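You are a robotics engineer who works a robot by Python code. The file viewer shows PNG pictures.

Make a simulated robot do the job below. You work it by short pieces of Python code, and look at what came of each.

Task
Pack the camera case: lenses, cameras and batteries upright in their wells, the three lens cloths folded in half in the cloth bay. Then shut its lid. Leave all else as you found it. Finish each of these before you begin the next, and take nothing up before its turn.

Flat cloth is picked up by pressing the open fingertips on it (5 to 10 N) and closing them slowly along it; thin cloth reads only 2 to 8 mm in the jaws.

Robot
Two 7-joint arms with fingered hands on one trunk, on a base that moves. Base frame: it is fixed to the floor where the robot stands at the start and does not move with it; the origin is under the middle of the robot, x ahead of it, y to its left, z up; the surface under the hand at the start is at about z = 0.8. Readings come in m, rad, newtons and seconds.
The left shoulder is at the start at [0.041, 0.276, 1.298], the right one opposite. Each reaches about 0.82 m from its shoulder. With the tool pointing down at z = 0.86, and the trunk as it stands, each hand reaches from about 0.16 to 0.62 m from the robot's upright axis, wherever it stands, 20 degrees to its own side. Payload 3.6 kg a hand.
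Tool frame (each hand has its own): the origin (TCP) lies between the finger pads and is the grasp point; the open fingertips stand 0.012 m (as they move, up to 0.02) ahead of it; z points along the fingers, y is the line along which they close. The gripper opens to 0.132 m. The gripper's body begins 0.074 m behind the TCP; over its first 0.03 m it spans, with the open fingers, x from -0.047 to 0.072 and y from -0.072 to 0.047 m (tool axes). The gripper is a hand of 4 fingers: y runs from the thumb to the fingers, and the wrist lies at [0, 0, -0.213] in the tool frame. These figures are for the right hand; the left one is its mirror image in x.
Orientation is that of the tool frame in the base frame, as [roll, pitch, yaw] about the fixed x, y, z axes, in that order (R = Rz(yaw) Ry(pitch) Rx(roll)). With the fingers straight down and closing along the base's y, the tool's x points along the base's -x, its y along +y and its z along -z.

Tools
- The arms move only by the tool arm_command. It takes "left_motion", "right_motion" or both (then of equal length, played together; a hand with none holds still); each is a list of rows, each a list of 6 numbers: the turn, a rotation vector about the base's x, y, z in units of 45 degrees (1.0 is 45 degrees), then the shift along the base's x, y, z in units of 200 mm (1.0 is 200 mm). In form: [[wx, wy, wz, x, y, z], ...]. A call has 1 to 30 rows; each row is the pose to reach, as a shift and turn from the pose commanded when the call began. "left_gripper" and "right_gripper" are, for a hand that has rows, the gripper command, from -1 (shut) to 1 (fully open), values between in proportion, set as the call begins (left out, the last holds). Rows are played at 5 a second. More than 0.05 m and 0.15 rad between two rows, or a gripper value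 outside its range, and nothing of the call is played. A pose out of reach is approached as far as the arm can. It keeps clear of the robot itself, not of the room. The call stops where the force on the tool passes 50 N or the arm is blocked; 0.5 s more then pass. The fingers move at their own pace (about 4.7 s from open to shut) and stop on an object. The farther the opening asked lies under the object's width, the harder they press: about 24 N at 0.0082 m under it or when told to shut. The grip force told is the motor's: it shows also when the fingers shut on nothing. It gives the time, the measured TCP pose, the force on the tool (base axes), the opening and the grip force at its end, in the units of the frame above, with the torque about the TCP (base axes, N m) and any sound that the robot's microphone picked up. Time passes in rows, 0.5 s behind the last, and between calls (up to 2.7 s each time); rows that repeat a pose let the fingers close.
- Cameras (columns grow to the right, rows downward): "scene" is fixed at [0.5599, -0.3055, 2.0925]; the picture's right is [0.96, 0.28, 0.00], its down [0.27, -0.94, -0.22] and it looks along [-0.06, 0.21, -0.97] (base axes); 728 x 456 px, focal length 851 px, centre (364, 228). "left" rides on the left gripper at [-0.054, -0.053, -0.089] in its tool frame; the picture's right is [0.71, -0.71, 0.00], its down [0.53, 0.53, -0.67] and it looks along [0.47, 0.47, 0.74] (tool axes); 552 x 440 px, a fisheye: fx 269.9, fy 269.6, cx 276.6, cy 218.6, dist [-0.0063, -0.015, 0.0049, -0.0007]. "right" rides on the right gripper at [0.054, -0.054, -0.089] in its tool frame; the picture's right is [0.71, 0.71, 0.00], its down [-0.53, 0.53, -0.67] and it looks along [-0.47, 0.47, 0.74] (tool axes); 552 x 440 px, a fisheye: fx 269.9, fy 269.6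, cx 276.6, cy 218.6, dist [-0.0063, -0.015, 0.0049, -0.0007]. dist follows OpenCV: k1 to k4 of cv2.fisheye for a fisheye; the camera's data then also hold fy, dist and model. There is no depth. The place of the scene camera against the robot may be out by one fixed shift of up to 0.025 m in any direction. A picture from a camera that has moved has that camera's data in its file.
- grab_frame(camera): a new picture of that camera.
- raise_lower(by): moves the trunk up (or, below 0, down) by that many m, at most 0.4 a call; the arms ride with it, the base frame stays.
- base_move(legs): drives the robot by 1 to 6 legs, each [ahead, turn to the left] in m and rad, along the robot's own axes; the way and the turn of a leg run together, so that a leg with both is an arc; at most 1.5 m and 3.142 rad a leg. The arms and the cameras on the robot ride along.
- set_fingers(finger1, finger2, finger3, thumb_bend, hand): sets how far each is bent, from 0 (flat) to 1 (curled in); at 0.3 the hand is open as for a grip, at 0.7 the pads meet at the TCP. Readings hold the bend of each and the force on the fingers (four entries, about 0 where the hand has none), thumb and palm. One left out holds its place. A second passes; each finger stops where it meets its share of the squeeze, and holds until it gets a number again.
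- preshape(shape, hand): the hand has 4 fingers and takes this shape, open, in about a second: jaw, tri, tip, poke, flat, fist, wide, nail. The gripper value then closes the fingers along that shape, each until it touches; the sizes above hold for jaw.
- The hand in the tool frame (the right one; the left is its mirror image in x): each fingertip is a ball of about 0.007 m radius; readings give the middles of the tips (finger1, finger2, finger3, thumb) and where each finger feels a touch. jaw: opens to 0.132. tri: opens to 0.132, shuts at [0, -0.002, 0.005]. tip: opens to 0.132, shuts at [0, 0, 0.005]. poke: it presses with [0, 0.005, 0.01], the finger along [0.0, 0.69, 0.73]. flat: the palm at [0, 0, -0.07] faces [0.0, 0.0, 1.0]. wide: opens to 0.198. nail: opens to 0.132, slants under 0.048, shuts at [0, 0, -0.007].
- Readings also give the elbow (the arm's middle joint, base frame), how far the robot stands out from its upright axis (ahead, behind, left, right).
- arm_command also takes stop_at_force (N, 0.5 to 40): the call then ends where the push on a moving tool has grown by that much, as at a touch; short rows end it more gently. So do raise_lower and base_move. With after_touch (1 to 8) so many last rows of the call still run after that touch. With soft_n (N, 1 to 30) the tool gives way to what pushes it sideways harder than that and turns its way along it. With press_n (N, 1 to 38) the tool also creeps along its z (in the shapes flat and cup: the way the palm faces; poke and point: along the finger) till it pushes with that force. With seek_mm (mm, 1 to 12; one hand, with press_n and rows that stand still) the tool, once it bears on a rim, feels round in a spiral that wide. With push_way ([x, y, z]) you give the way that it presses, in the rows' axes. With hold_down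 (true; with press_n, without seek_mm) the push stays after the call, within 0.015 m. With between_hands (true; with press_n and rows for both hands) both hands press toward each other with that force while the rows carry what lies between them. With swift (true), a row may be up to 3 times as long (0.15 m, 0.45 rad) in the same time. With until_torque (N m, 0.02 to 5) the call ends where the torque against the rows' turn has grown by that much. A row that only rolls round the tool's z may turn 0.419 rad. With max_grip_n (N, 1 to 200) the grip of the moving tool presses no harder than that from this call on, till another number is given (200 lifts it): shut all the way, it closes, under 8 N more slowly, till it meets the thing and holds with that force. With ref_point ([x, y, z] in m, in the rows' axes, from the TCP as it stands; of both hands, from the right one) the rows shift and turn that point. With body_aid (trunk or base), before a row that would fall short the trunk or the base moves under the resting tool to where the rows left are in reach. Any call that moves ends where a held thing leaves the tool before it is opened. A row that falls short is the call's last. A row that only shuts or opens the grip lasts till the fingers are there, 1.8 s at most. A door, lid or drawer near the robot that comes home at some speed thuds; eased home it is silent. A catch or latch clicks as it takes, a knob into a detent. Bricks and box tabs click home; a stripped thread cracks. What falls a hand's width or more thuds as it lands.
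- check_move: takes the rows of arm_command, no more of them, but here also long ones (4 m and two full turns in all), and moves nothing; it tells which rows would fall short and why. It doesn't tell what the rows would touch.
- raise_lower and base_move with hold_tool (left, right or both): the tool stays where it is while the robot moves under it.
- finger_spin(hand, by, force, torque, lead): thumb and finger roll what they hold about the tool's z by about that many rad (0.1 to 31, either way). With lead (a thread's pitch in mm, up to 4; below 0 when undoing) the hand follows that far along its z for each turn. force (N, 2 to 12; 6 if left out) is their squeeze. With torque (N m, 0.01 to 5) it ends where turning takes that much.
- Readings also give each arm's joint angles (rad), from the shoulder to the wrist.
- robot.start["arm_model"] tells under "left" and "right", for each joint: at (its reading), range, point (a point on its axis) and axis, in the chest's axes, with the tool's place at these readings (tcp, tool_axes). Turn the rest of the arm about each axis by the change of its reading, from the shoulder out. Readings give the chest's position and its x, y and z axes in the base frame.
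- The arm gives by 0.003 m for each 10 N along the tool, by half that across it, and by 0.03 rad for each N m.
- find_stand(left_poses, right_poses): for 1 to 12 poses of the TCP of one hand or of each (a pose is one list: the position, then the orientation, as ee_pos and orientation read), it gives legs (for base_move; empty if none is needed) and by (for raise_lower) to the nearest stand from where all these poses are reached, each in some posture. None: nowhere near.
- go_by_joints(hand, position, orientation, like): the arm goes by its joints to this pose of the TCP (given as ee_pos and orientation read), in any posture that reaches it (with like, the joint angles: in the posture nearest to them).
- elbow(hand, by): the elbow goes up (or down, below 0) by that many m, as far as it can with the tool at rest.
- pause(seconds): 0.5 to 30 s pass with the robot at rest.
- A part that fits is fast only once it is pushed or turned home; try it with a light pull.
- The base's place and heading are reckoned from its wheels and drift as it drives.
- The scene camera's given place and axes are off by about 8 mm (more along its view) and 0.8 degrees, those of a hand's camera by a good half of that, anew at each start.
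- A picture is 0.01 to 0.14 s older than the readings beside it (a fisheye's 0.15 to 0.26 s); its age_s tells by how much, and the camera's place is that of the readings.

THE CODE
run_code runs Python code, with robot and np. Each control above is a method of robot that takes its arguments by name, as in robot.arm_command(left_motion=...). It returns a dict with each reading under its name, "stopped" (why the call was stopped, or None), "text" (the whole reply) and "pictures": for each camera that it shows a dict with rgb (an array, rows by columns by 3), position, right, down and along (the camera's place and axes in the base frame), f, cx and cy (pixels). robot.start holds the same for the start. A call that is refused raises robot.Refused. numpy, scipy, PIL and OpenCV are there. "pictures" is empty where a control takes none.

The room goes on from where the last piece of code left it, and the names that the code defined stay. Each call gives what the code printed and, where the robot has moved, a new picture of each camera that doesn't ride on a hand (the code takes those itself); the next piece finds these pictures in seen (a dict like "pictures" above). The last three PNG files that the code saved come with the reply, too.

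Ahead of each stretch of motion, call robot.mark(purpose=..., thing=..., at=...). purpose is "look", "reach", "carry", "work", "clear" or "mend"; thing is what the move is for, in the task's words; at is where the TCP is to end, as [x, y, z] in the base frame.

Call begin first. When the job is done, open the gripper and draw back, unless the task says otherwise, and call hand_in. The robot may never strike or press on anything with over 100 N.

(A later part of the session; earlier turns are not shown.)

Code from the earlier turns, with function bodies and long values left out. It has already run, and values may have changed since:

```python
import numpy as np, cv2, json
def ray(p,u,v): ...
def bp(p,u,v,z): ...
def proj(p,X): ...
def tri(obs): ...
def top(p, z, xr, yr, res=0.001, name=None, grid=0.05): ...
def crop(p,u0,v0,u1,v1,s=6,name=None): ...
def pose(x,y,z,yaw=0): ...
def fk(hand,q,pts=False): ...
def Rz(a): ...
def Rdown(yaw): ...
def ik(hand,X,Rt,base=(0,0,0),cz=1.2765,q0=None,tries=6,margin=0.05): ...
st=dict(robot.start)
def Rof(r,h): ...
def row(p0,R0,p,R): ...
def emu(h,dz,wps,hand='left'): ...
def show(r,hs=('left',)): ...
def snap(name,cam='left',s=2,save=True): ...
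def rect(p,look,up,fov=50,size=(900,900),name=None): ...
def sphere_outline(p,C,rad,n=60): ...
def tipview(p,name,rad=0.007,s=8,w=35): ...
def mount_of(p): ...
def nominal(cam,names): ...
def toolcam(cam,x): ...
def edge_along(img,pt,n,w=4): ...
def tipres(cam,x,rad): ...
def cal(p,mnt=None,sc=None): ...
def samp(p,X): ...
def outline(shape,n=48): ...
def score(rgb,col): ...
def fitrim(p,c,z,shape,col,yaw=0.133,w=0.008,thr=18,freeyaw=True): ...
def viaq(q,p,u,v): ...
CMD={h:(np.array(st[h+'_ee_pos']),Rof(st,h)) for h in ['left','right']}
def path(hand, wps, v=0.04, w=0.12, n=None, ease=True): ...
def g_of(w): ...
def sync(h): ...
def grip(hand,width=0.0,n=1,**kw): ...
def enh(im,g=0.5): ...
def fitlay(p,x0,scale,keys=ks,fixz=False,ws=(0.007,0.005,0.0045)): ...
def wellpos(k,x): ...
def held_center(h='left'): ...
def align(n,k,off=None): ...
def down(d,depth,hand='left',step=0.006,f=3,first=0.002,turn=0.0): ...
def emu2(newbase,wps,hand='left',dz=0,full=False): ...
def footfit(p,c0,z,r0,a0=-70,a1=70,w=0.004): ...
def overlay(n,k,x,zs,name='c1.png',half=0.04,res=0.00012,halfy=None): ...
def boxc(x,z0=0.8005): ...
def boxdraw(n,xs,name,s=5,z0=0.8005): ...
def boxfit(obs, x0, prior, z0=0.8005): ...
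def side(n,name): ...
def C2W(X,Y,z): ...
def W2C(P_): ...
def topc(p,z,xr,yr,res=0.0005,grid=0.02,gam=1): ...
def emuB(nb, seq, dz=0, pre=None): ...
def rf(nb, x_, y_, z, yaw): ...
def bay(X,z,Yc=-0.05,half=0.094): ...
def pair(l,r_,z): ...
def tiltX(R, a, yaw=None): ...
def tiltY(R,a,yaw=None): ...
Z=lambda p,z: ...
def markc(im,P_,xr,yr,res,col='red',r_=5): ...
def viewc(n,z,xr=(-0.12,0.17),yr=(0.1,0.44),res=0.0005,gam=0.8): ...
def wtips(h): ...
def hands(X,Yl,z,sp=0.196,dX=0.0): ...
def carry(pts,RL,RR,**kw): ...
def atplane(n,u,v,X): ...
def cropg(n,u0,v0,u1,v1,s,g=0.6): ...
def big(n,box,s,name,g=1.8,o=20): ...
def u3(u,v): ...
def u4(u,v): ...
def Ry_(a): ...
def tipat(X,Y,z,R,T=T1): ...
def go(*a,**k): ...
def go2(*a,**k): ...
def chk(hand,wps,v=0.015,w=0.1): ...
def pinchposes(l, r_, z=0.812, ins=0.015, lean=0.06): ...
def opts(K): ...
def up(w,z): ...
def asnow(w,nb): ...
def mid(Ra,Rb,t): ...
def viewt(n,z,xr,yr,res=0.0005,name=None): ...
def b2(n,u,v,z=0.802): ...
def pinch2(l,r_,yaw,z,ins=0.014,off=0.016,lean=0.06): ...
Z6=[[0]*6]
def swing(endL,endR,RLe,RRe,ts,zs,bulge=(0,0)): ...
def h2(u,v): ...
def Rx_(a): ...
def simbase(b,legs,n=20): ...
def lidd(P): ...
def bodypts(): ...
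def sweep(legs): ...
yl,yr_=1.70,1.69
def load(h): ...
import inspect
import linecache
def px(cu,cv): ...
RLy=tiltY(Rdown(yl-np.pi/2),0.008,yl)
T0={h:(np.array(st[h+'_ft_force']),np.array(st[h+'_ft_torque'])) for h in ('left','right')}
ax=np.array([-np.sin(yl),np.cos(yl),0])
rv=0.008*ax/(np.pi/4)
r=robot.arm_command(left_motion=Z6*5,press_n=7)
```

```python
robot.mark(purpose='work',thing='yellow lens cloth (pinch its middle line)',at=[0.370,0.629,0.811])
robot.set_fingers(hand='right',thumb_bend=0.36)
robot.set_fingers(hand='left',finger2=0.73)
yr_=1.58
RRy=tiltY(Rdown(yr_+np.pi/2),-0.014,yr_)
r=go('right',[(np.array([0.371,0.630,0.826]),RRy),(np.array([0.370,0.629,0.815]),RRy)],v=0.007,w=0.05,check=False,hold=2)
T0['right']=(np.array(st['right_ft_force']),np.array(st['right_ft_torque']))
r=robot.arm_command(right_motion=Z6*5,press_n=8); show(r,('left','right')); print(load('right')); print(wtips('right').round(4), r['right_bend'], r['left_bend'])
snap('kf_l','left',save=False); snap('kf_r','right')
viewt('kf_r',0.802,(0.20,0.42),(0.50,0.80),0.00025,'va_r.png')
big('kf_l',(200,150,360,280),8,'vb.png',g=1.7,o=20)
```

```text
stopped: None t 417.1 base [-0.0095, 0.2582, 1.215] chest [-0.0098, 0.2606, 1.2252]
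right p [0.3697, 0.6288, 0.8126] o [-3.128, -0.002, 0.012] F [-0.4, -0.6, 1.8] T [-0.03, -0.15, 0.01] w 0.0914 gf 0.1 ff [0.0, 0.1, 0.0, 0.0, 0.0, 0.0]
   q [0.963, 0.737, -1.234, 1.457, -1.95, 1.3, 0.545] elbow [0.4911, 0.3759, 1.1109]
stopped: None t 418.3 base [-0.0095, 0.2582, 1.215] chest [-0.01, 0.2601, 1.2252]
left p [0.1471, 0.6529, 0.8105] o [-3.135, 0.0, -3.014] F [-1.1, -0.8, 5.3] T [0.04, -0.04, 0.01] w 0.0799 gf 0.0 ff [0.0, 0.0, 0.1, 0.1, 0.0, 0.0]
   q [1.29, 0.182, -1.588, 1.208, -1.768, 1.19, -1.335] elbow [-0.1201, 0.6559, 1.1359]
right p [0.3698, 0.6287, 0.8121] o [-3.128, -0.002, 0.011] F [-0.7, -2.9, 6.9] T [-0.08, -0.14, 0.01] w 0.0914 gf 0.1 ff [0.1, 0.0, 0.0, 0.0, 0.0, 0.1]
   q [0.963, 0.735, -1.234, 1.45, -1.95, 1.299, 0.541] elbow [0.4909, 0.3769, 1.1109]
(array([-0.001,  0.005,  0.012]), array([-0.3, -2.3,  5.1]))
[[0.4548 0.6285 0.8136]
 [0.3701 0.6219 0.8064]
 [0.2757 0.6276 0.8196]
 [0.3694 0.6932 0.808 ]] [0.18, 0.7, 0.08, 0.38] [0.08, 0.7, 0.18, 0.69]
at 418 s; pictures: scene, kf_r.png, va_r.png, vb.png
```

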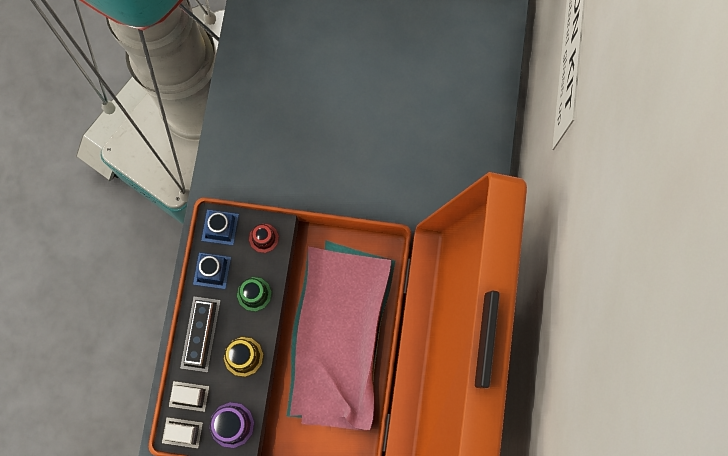

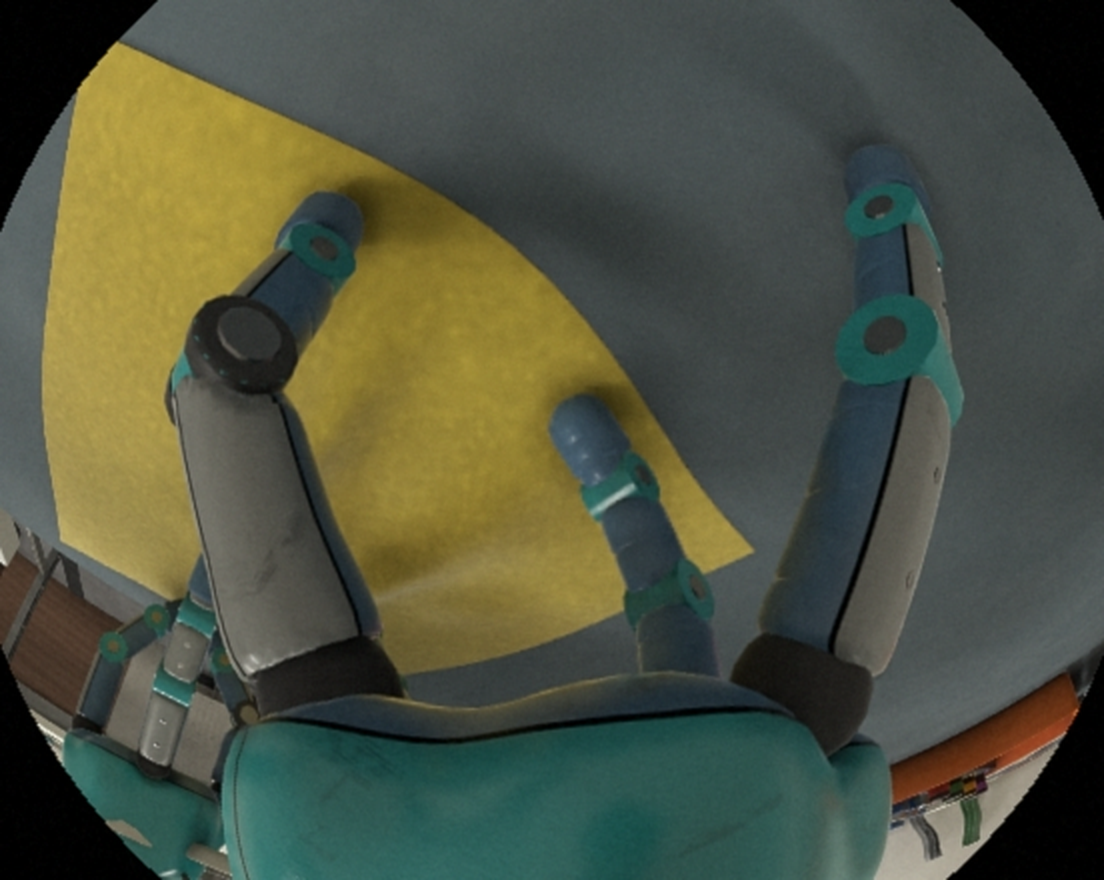

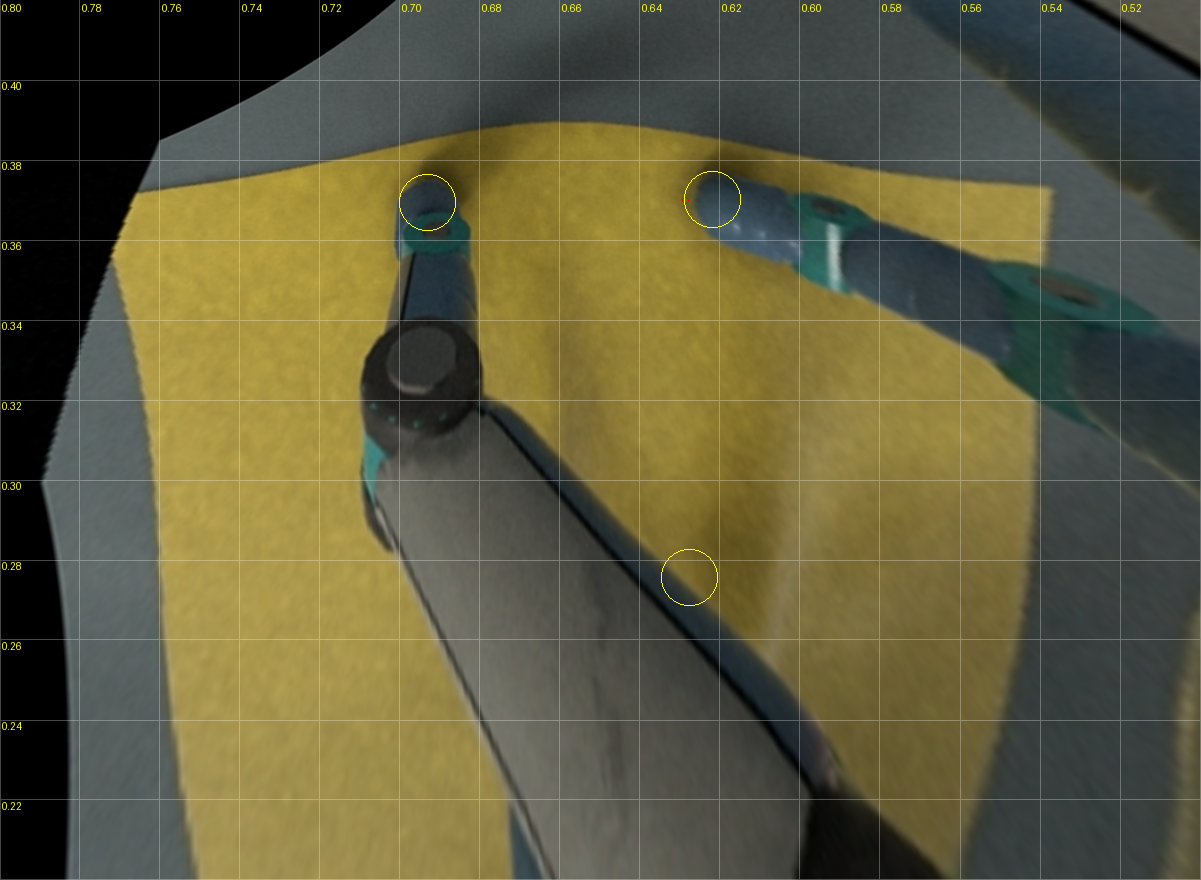

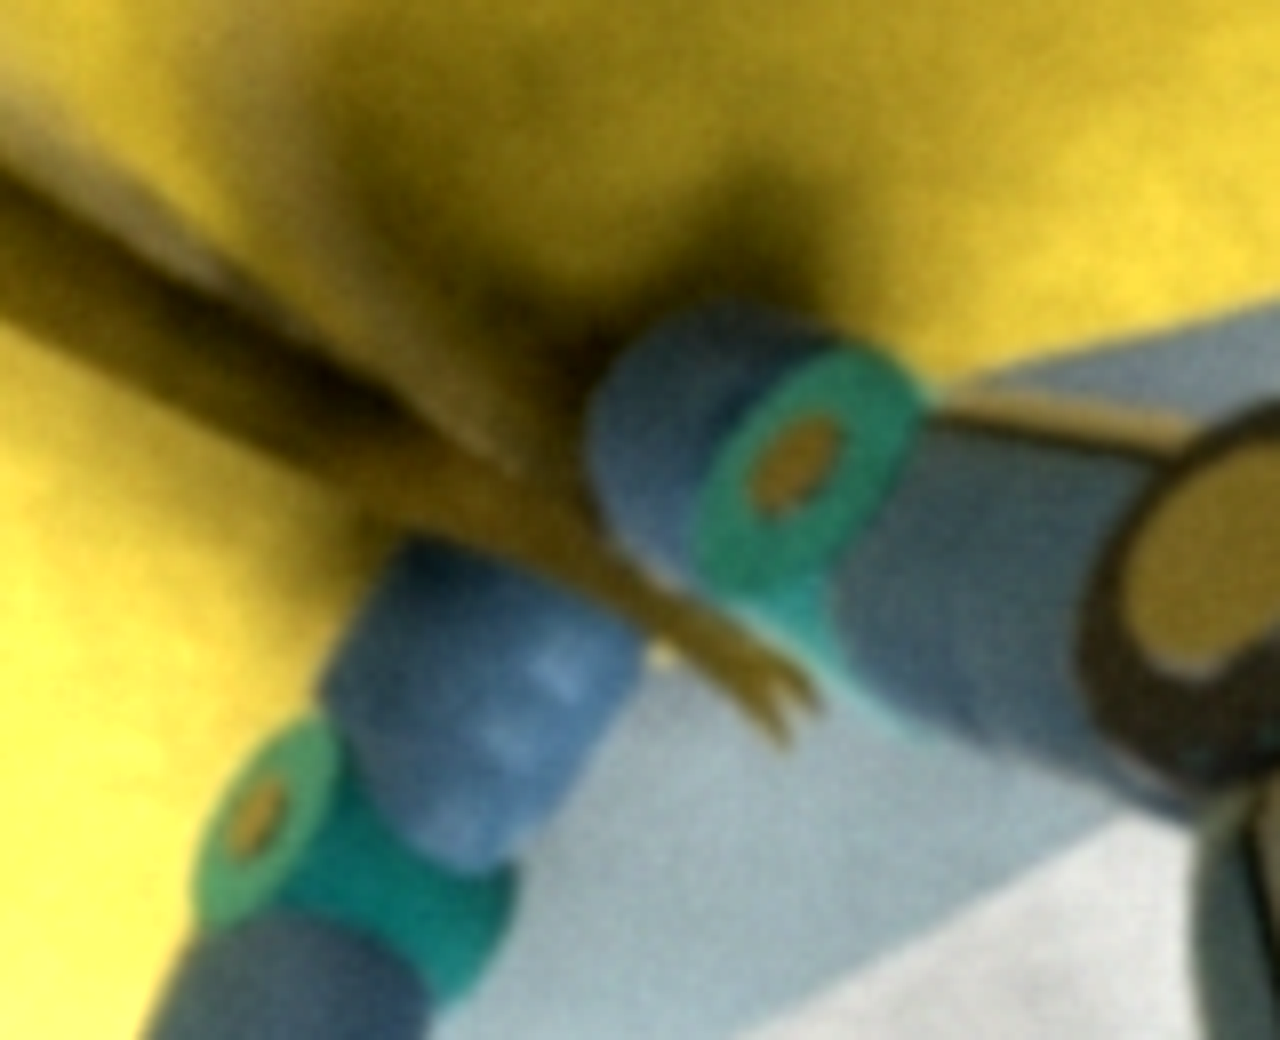

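```python
T0['right']=(np.array([-0.9,-0.4,0.2]),np.array([0.01,-0.14,0.0]))
axr=np.array([-np.sin(yr_),np.cos(yr_),0]); rv=0.022*axr/(np.pi/4)
r=robot.arm_command(right_motion=[list(rv*0.6)+[0,0,0]]+[list(rv)+[0,0,0]]*3,press_n=8); show(r,('right',)); print(load('right')); print(wtips('right').round(4), r['right_bend'])
```

```text
stopped: None t 419.3 base [-0.0095, 0.2582, 1.215] chest [-0.0101, 0.26, 1.2252]
right p [0.3698, 0.6292, 0.8121] o [3.14, -0.006, 0.009] F [-0.4, -4.1, 9.0] T [-0.07, -0.11, 0.02] w 0.0914 gf 0.0 ff [0.1, 0.0, 0.2, 0.1, 0.1, 0.1]
   q [0.972, 0.723, -1.236, 1.431, -1.939, 1.312, 0.534] elbow [0.488, 0.3801, 1.1109]
(array([-0.004,  0.004,  0.012]), array([ 0.5, -3.7,  8.8]))
[[0.4548 0.6289 0.8139]
 [0.3701 0.6223 0.8065]
 [0.2757 0.6284 0.8192]
 [0.3696 0.6936 0.807 ]] [0.18, 0.7, 0.08, 0.38]
at 419 s; pictures: scene
```

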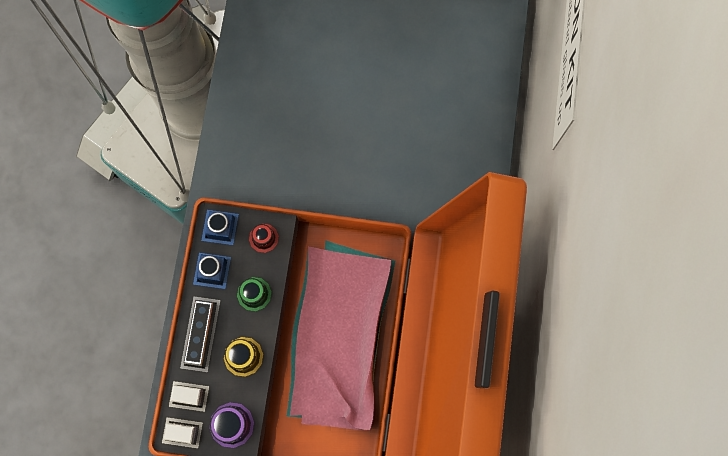

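```python
rv=0.016*axr/(np.pi/4)
r=robot.arm_command(right_motion=[list(rv)+[0,0,0]]*3,press_n=8); show(r,('right',)); print(load('right')); print(wtips('right').round(4), r['right_bend'])
```

```text
stopped: None t 420.1 base [-0.0095, 0.2582, 1.215] chest [-0.01, 0.2601, 1.2252]
right p [0.3698, 0.6295, 0.8121] o [3.12, -0.002, 0.009] F [-0.3, -3.1, 7.6] T [0.04, -0.13, 0.0] w 0.0911 gf 0.0 ff [0.0, 0.1, 0.0, 0.1, 0.0, 0.0]
   q [0.977, 0.714, -1.236, 1.41, -1.922, 1.326, 0.52] elbow [0.4859, 0.383, 1.1111]
(array([-0.002, -0.009,  0.012]), array([ 0.6, -2.7,  7.4]))
[[0.4548 0.6292 0.8136]
 [0.3701 0.6225 0.8067]
 [0.2757 0.6288 0.8196]
 [0.3695 0.6938 0.8057]] [0.18, 0.7, 0.08, 0.38]
at 420 s; pictures: scene
```

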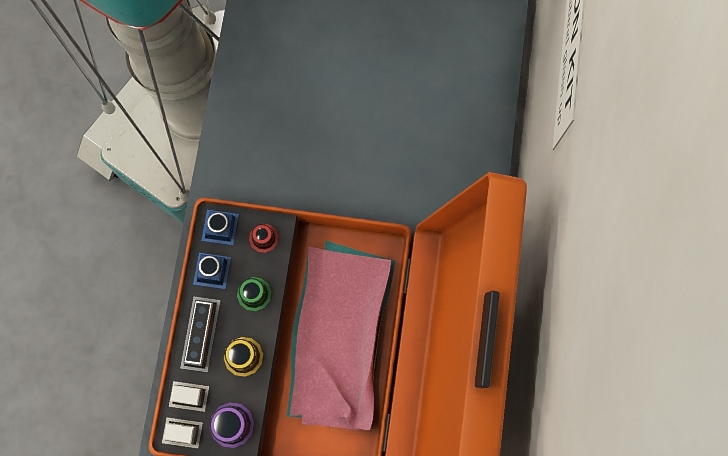

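```python
r=robot.set_fingers(hand='right',thumb_bend=0.52); show(r,('right',)); print(load('right'))
r=robot.arm_command(right_motion=Z6*3,press_n=8); show(r,('right',)); print(load('right')); print(wtips('right').round(4), r['right_bend'])
snap('kg_r','right')
viewt('kg_r',0.802,(0.20,0.42),(0.50,0.80),0.00025,'va_r.png')
```

```text
stopped: None t 421.0 base [-0.0095, 0.2582, 1.215] chest [-0.0099, 0.2605, 1.2251]
right p [0.3696, 0.6308, 0.8127] o [3.126, -0.002, 0.009] F [0.2, -0.4, 7.8] T [0.09, -0.14, 0.03] w 0.0789 gf 0.1 ff [0.0, 0.0, 0.0, 0.0, 0.0, 0.1]
   q [0.979, 0.714, -1.236, 1.412, -1.923, 1.325, 0.522] elbow [0.4859, 0.383, 1.1111]
(array([-0.002, -0.011,  0.012]), array([1.1, 0. , 7.6]))
stopped: None t 421.9 base [-0.0095, 0.2582, 1.215] chest [-0.0099, 0.2605, 1.2251]
right p [0.3696, 0.6308, 0.8127] o [3.126, -0.002, 0.009] F [0.4, -0.6, 7.7] T [0.1, -0.13, 0.03] w 0.0789 gf 0.1 ff [0.1, 0.1, 0.0, 0.0, 0.1, 0.0]
   q [0.979, 0.714, -1.236, 1.412, -1.923, 1.325, 0.522] elbow [0.4859, 0.383, 1.1111]
(array([-0.003, -0.013,  0.012]), array([ 1.3, -0.2,  7.5]))
[[0.4546 0.6305 0.8142]
 [0.3693 0.6226 0.8069]
 [0.2755 0.6301 0.8202]
 [0.3694 0.6702 0.8056]] [0.18, 0.69, 0.08, 0.51]
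at 422 s; pictures: scene, kg_r.png, va_r.png
```

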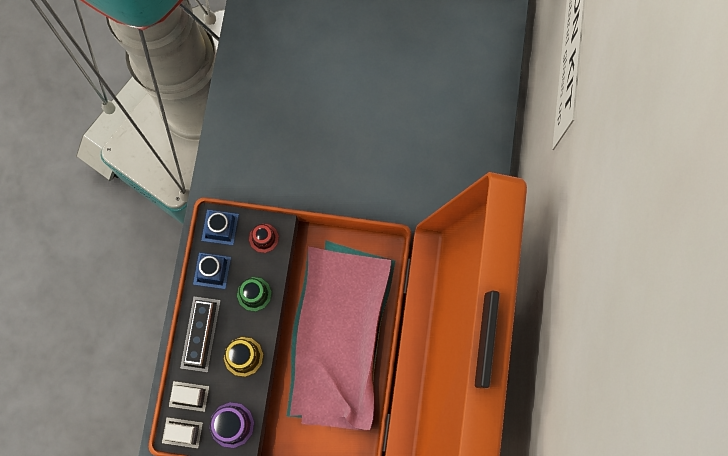

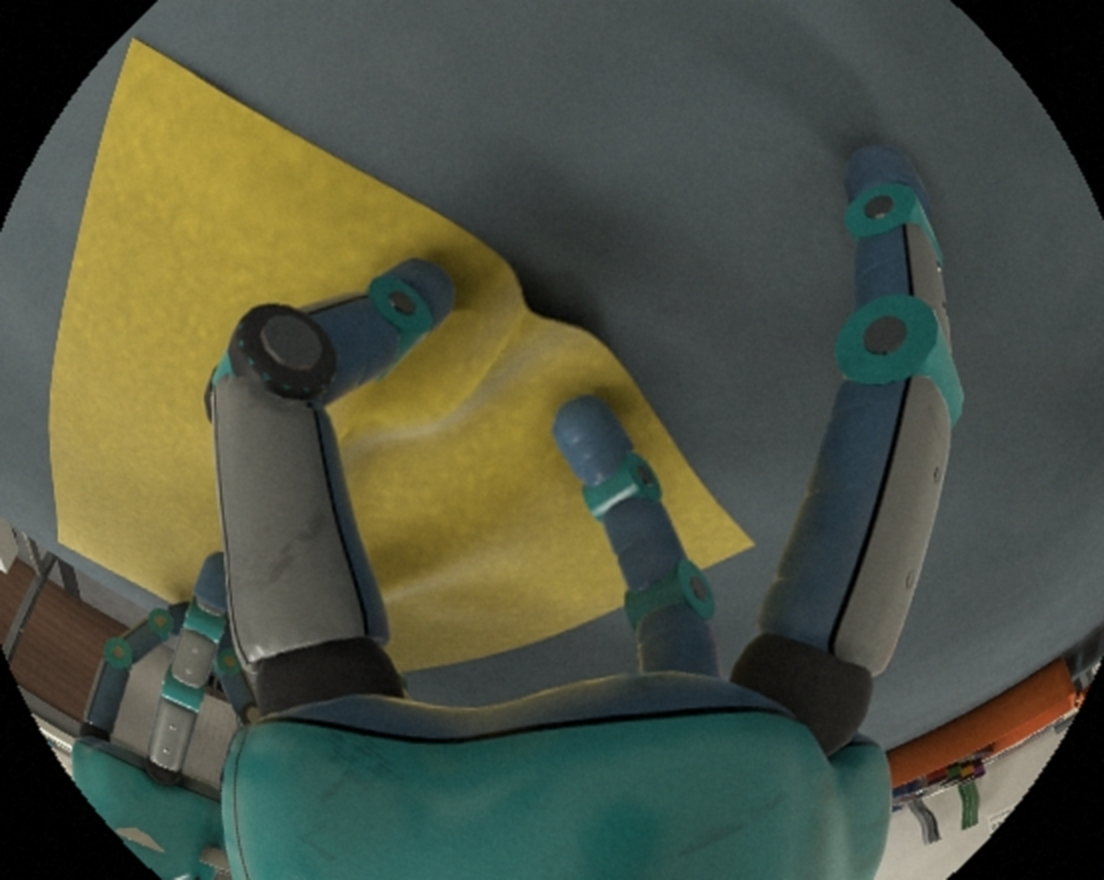

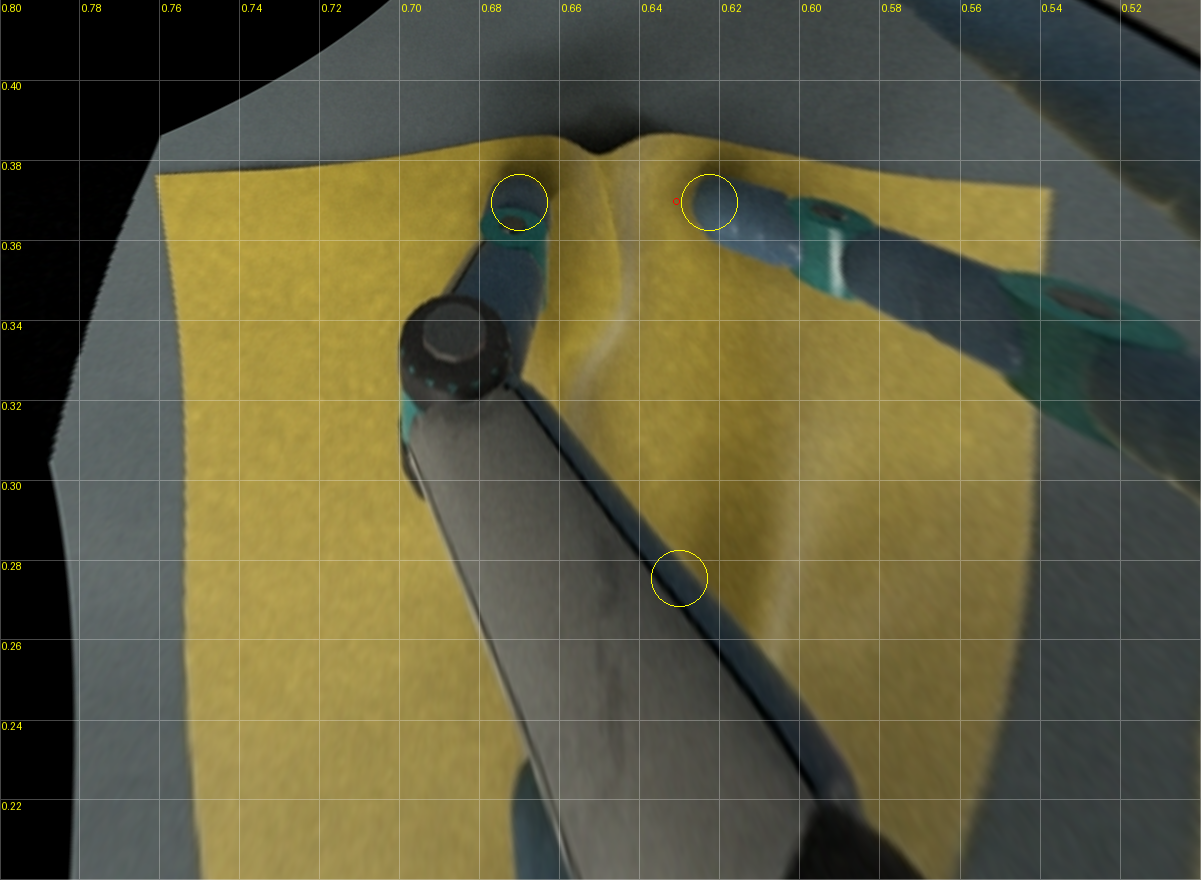

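```python
r=robot.set_fingers(hand='right',thumb_bend=0.73); show(r,('right',)); print(load('right'))
r=robot.arm_command(right_motion=Z6*6,press_n=7); show(r,('right',)); print(load('right')); print(wtips('right').round(4), r['right_bend'])
r=robot.set_fingers(hand='right',finger2=0.73); show(r,('left','right')); print(wtips('right').round(4), r['right_bend'])
snap('kh_r','right'); snap('kh_l','left')
viewt('kh_r',0.802,(0.20,0.42),(0.50,0.80),0.00025,'va_r.png')
```

```text
stopped: None t 423.2 base [-0.0095, 0.2582, 1.215] chest [-0.01, 0.2608, 1.2251]
right p [0.3686, 0.6326, 0.813] o [3.131, 0.002, 0.009] F [-1.3, 2.8, 7.2] T [0.09, -0.11, 0.02] w 0.0706 gf 0.1 ff [0.0, 0.1, 0.0, 0.0, 0.0, 0.0]
   q [0.977, 0.714, -1.234, 1.414, -1.925, 1.319, 0.524] elbow [0.4859, 0.383, 1.1111]
(array([-0.004, -0.006,  0.012]), array([-0.4,  3.2,  7. ]))
stopped: None t 424.7 base [-0.0095, 0.2582, 1.215] chest [-0.01, 0.2608, 1.2251]
right p [0.3686, 0.6325, 0.8128] o [3.128, 0.0, 0.009] F [-1.3, 2.9, 7.0] T [0.05, -0.12, 0.02] w 0.0706 gf 0.0 ff [0.0, 0.0, 0.0, 0.1, 0.0, 0.0]
   q [0.979, 0.71, -1.234, 1.408, -1.923, 1.323, 0.52] elbow [0.485, 0.3839, 1.1109]
(array([-0.002, -0.   ,  0.012]), array([-0.4,  3.3,  6.8]))
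[[0.4536 0.6322 0.8141]
 [0.3691 0.6254 0.8066]
 [0.2745 0.6318 0.8205]
 [0.3684 0.6402 0.8066]] [0.18, 0.69, 0.08, 0.69]
stopped: None t 425.6 base [-0.0095, 0.2582, 1.215] chest [-0.01, 0.2609, 1.2251]
left p [0.1471, 0.653, 0.8105] o [-3.133, 0.0, -3.014] F [-1.4, -1.4, 5.1] T [0.07, -0.05, 0.01] w 0.0799 gf 0.0 ff [0.0, 0.0, 0.1, 0.0, 0.0, 0.0]
   q [1.29, 0.182, -1.588, 1.21, -1.766, 1.192, -1.335] elbow [-0.1201, 0.6559, 1.1359]
right p [0.3686, 0.6327, 0.8126] o [3.128, 0.0, 0.009] F [-1.2, 3.1, 6.5] T [0.11, -0.13, 0.03] w 0.0706 gf 0.2 ff [0.0, 0.0, 0.0, 0.0, 0.0, 0.1]
   q [0.979, 0.71, -1.234, 1.41, -1.923, 1.321, 0.522] elbow [0.485, 0.3839, 1.1109]
[[0.4536 0.6324 0.8139]
 [0.3695 0.6245 0.8082]
 [0.2745 0.632  0.8203]
 [0.3682 0.6402 0.8074]] [0.18, 0.7, 0.08, 0.69]
at 426 s; pictures: scene, kh_r.png, kh_l.png, va_r.png
```

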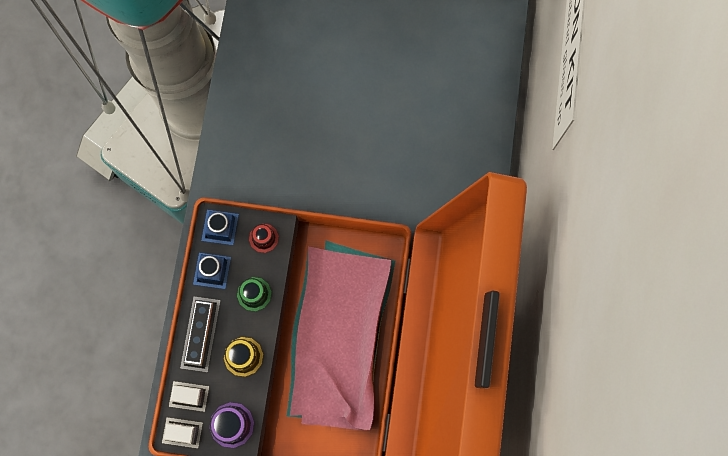

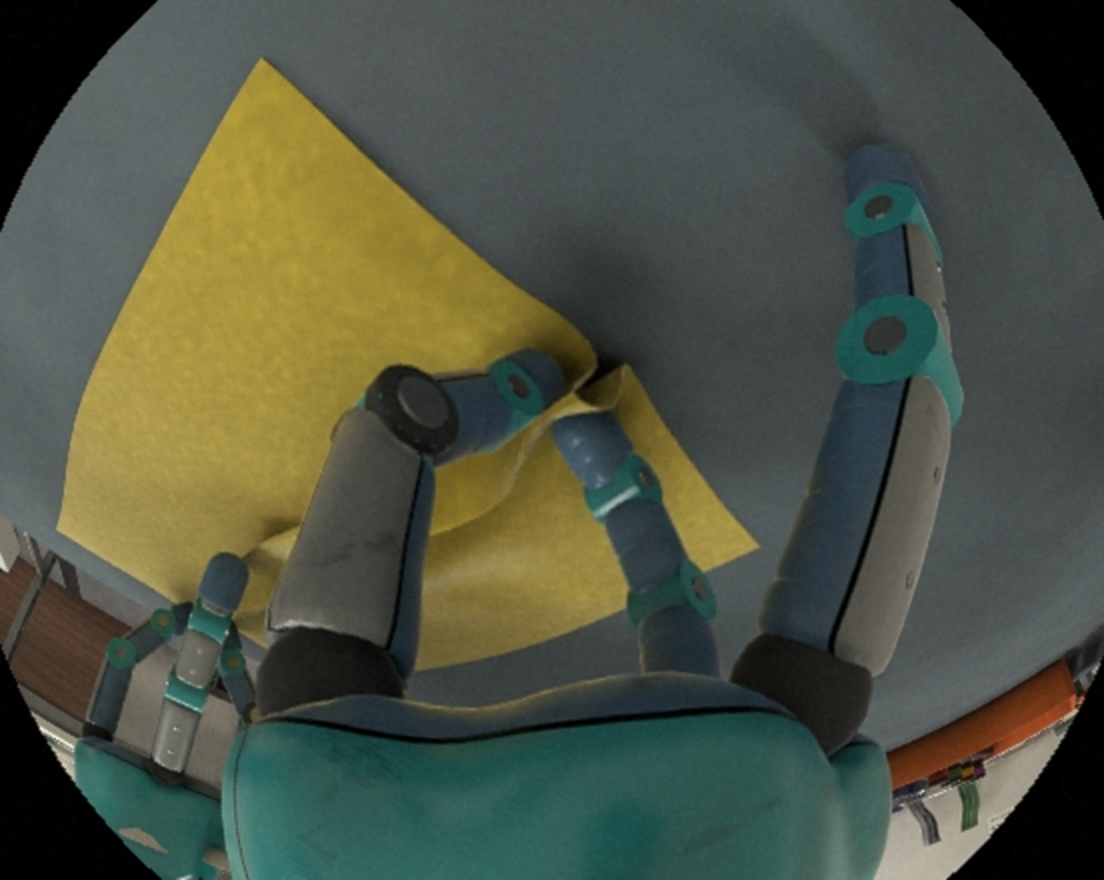

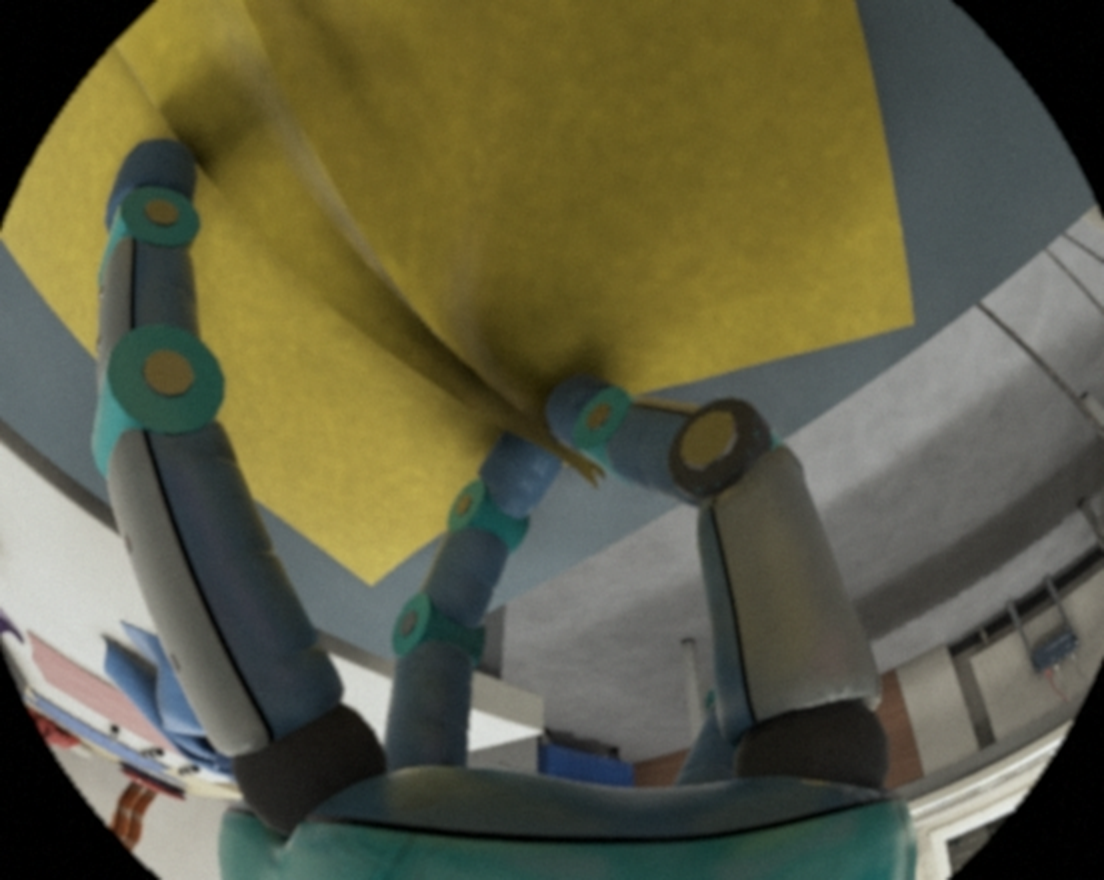

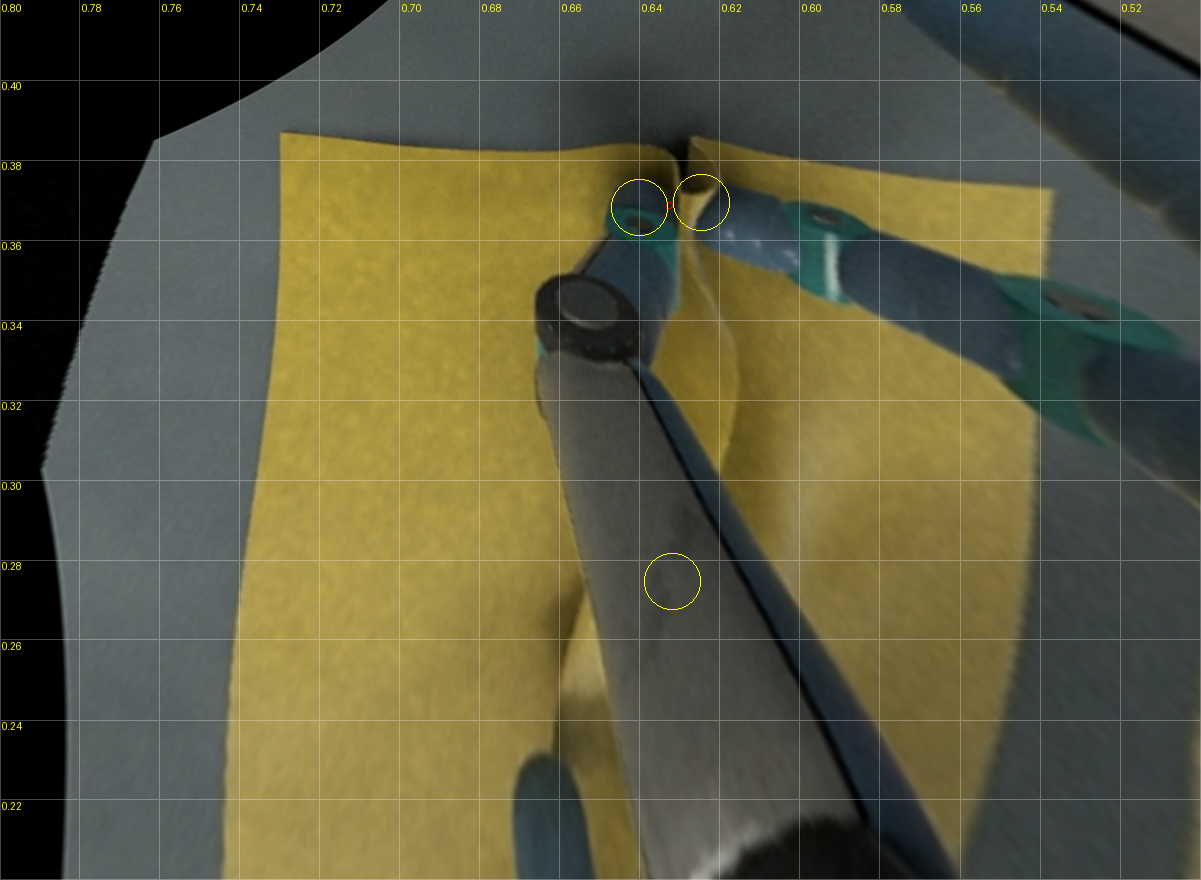

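```python
sync('left'); sync('right')
b=st['robot x, y, heading']
robot.mark(purpose='carry',thing='yellow lens cloth',at=[float(v) for v in C2W(0.156,0.062,0.85)])
TL=rf(b,0.36,0.062,1.02,0.24-np.pi/2); TR=rf(b,0.40,-0.158,1.02,0.20+np.pi/2)
pL,RL_=CMD['left']; pR,RR_=CMD['right']
mL=np.r_[pL[:2]*0.85+TL[0][:2]*0.15,0.905]; mR=np.r_[pR[:2]*0.85+TR[0][:2]*0.15,0.905]
WL=[(pL+[0,0,0.03],RL_),(mL,mid(RL_,TL[1],0.35)),TL]
WR=[(pR+[0,0,0.03],RR_),(mR,mid(RR_,TR[1],0.35)),TR]
print(TL[0],TR[0])
r=go2(WL,WR,v=0.016,hold=3)
snap('ki_r','right'); snap('ki_l','left')
```

```text
[0.05778439 0.61724987 1.02      ] [0.27793914 0.57811052 1.02      ]
stopped: None t 429.9 base [-0.0095, 0.2582, 1.215] chest [-0.0096, 0.2613, 1.2253]
left p [0.0575, 0.6171, 1.0175] o [-3.14, 0.002, 3.028] F [0.6, -0.6, -0.4] T [0.07, -0.01, 0.01] w 0.0799 gf 0.1 ff [0.1, 0.1, 0.0, 0.0, 0.0, 0.1]
   q [1.559, 0.635, -1.381, 1.958, -1.538, 1.447, -1.272] elbow [-0.2171, 0.7038, 1.2661]
right p [0.2791, 0.5754, 1.0159] o [3.128, 0.0, -0.15] F [-1.5, 0.0, 0.0] T [0.0, -0.13, 0.01] w 0.0703 gf 0.0 ff [0.0, 0.1, 0.0, 0.1, 0.1, 0.1]
   q [1.223, 0.836, -1.052, 1.983, -1.656, 1.7, 1.15] elbow [0.5042, 0.3979, 1.1979]
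left tips [[-0.0939, 0.0003, -0.0074], [0.0003, 0.0083, 0.0042], [0.0853, 0.0004, -0.0013], [0.0002, -0.0058, 0.0053]] [0.08, 0.7, 0.18, 0.69]
right tips [[0.085, 0.0011, -0.0013], [0.0001, 0.007, 0.0042], [-0.0941, 0.0, -0.0077], [0.0, -0.0068, 0.0051]] [0.18, 0.7, 0.08, 0.69]
at 430 s; pictures: scene, ki_r.png, ki_l.png
```

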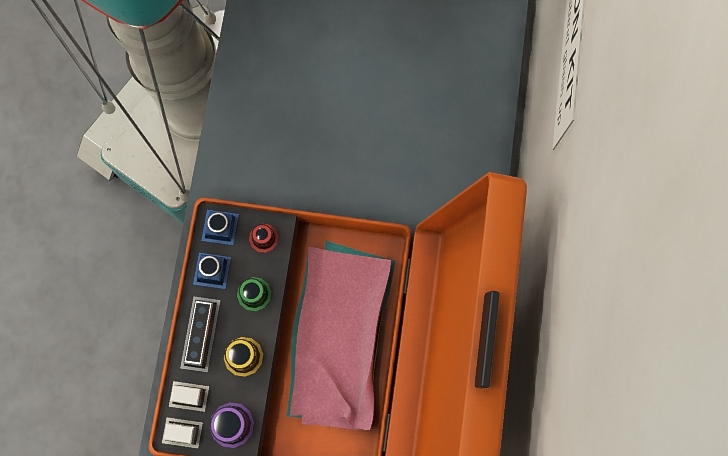

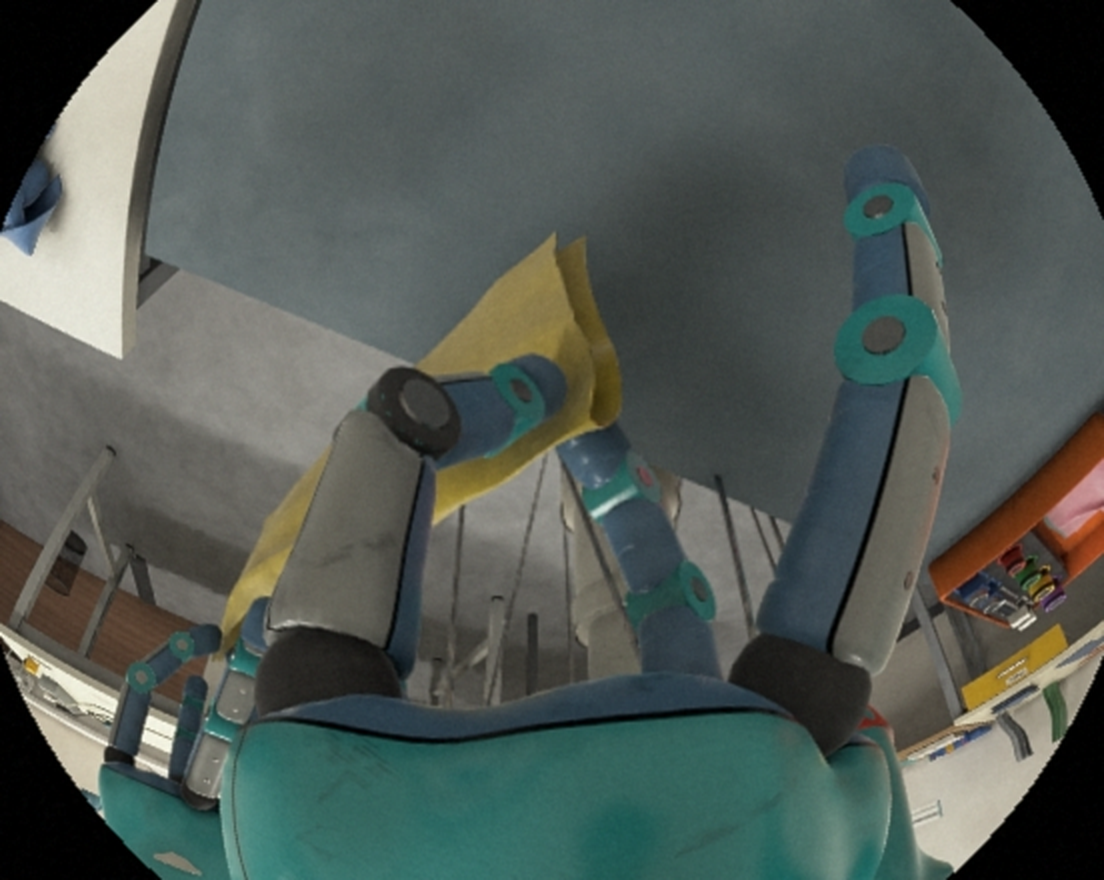

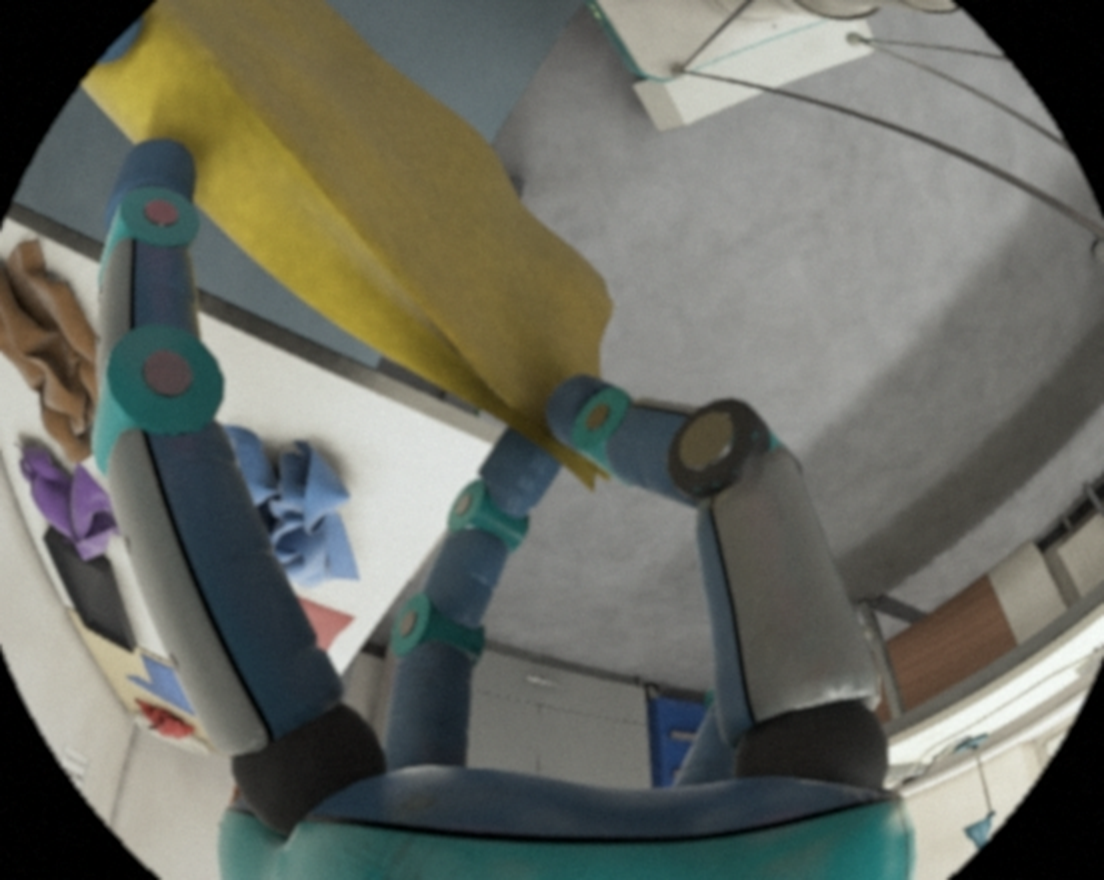

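```python
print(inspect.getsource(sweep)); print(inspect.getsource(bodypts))
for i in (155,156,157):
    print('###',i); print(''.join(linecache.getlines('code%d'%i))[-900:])
print([l for l in st['text'].split('\n') if 'stands out' in l or 'ahead' in l])
for legs in ([[-0.31,0.25],[0,-1.0],[0.17,-0.6]],):
    print(simbase(st['robot x, y, heading'],legs)[[20,40,60]].round(3)); print(sweep(legs))
```

```text
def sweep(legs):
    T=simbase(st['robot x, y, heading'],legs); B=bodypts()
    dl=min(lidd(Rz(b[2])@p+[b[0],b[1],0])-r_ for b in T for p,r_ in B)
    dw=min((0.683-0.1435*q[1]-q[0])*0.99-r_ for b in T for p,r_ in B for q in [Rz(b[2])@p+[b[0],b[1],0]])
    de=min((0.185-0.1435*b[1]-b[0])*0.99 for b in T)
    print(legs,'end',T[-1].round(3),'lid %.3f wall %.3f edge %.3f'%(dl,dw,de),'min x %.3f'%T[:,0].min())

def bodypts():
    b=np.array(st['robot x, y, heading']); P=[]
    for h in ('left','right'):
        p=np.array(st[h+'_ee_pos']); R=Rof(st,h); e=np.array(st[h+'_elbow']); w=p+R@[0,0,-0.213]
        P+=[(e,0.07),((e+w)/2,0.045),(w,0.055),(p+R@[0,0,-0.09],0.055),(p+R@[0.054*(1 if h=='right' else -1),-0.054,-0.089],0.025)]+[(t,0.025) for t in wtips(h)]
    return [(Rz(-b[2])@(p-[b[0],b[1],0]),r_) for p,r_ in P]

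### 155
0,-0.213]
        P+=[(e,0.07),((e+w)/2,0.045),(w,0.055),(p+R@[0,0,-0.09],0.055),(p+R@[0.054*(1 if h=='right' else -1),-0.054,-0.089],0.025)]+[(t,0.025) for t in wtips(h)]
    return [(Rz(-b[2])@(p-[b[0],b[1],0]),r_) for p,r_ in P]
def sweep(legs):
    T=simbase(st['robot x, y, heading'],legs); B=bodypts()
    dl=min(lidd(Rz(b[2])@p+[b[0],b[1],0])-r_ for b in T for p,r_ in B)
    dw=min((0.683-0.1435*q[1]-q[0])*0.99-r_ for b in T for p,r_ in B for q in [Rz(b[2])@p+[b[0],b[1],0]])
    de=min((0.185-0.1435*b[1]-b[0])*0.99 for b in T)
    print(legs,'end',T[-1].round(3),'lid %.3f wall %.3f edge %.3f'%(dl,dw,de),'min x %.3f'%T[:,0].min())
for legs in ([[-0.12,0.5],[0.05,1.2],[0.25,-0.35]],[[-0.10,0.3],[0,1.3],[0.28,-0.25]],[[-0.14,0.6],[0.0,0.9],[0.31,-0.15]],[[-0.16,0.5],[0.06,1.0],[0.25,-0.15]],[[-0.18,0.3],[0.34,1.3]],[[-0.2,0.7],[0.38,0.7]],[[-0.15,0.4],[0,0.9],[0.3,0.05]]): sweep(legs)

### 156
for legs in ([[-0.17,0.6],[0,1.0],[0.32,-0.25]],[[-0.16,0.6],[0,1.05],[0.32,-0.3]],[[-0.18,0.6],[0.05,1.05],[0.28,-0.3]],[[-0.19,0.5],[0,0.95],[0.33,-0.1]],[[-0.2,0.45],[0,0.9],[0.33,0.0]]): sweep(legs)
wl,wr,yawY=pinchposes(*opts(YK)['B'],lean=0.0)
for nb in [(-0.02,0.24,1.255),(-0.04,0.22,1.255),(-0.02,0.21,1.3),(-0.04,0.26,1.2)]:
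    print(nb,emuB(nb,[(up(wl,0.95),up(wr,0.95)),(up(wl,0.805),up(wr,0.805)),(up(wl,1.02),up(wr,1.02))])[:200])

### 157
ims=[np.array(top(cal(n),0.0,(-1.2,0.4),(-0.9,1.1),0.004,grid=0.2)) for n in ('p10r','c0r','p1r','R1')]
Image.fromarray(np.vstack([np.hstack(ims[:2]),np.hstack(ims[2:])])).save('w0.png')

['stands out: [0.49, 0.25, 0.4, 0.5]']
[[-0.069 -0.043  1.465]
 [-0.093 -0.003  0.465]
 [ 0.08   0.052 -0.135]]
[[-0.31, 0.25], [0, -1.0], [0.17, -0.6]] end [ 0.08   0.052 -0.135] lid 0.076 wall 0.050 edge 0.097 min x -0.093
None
at 430 s; pictures: none, as the robot has not moved
```

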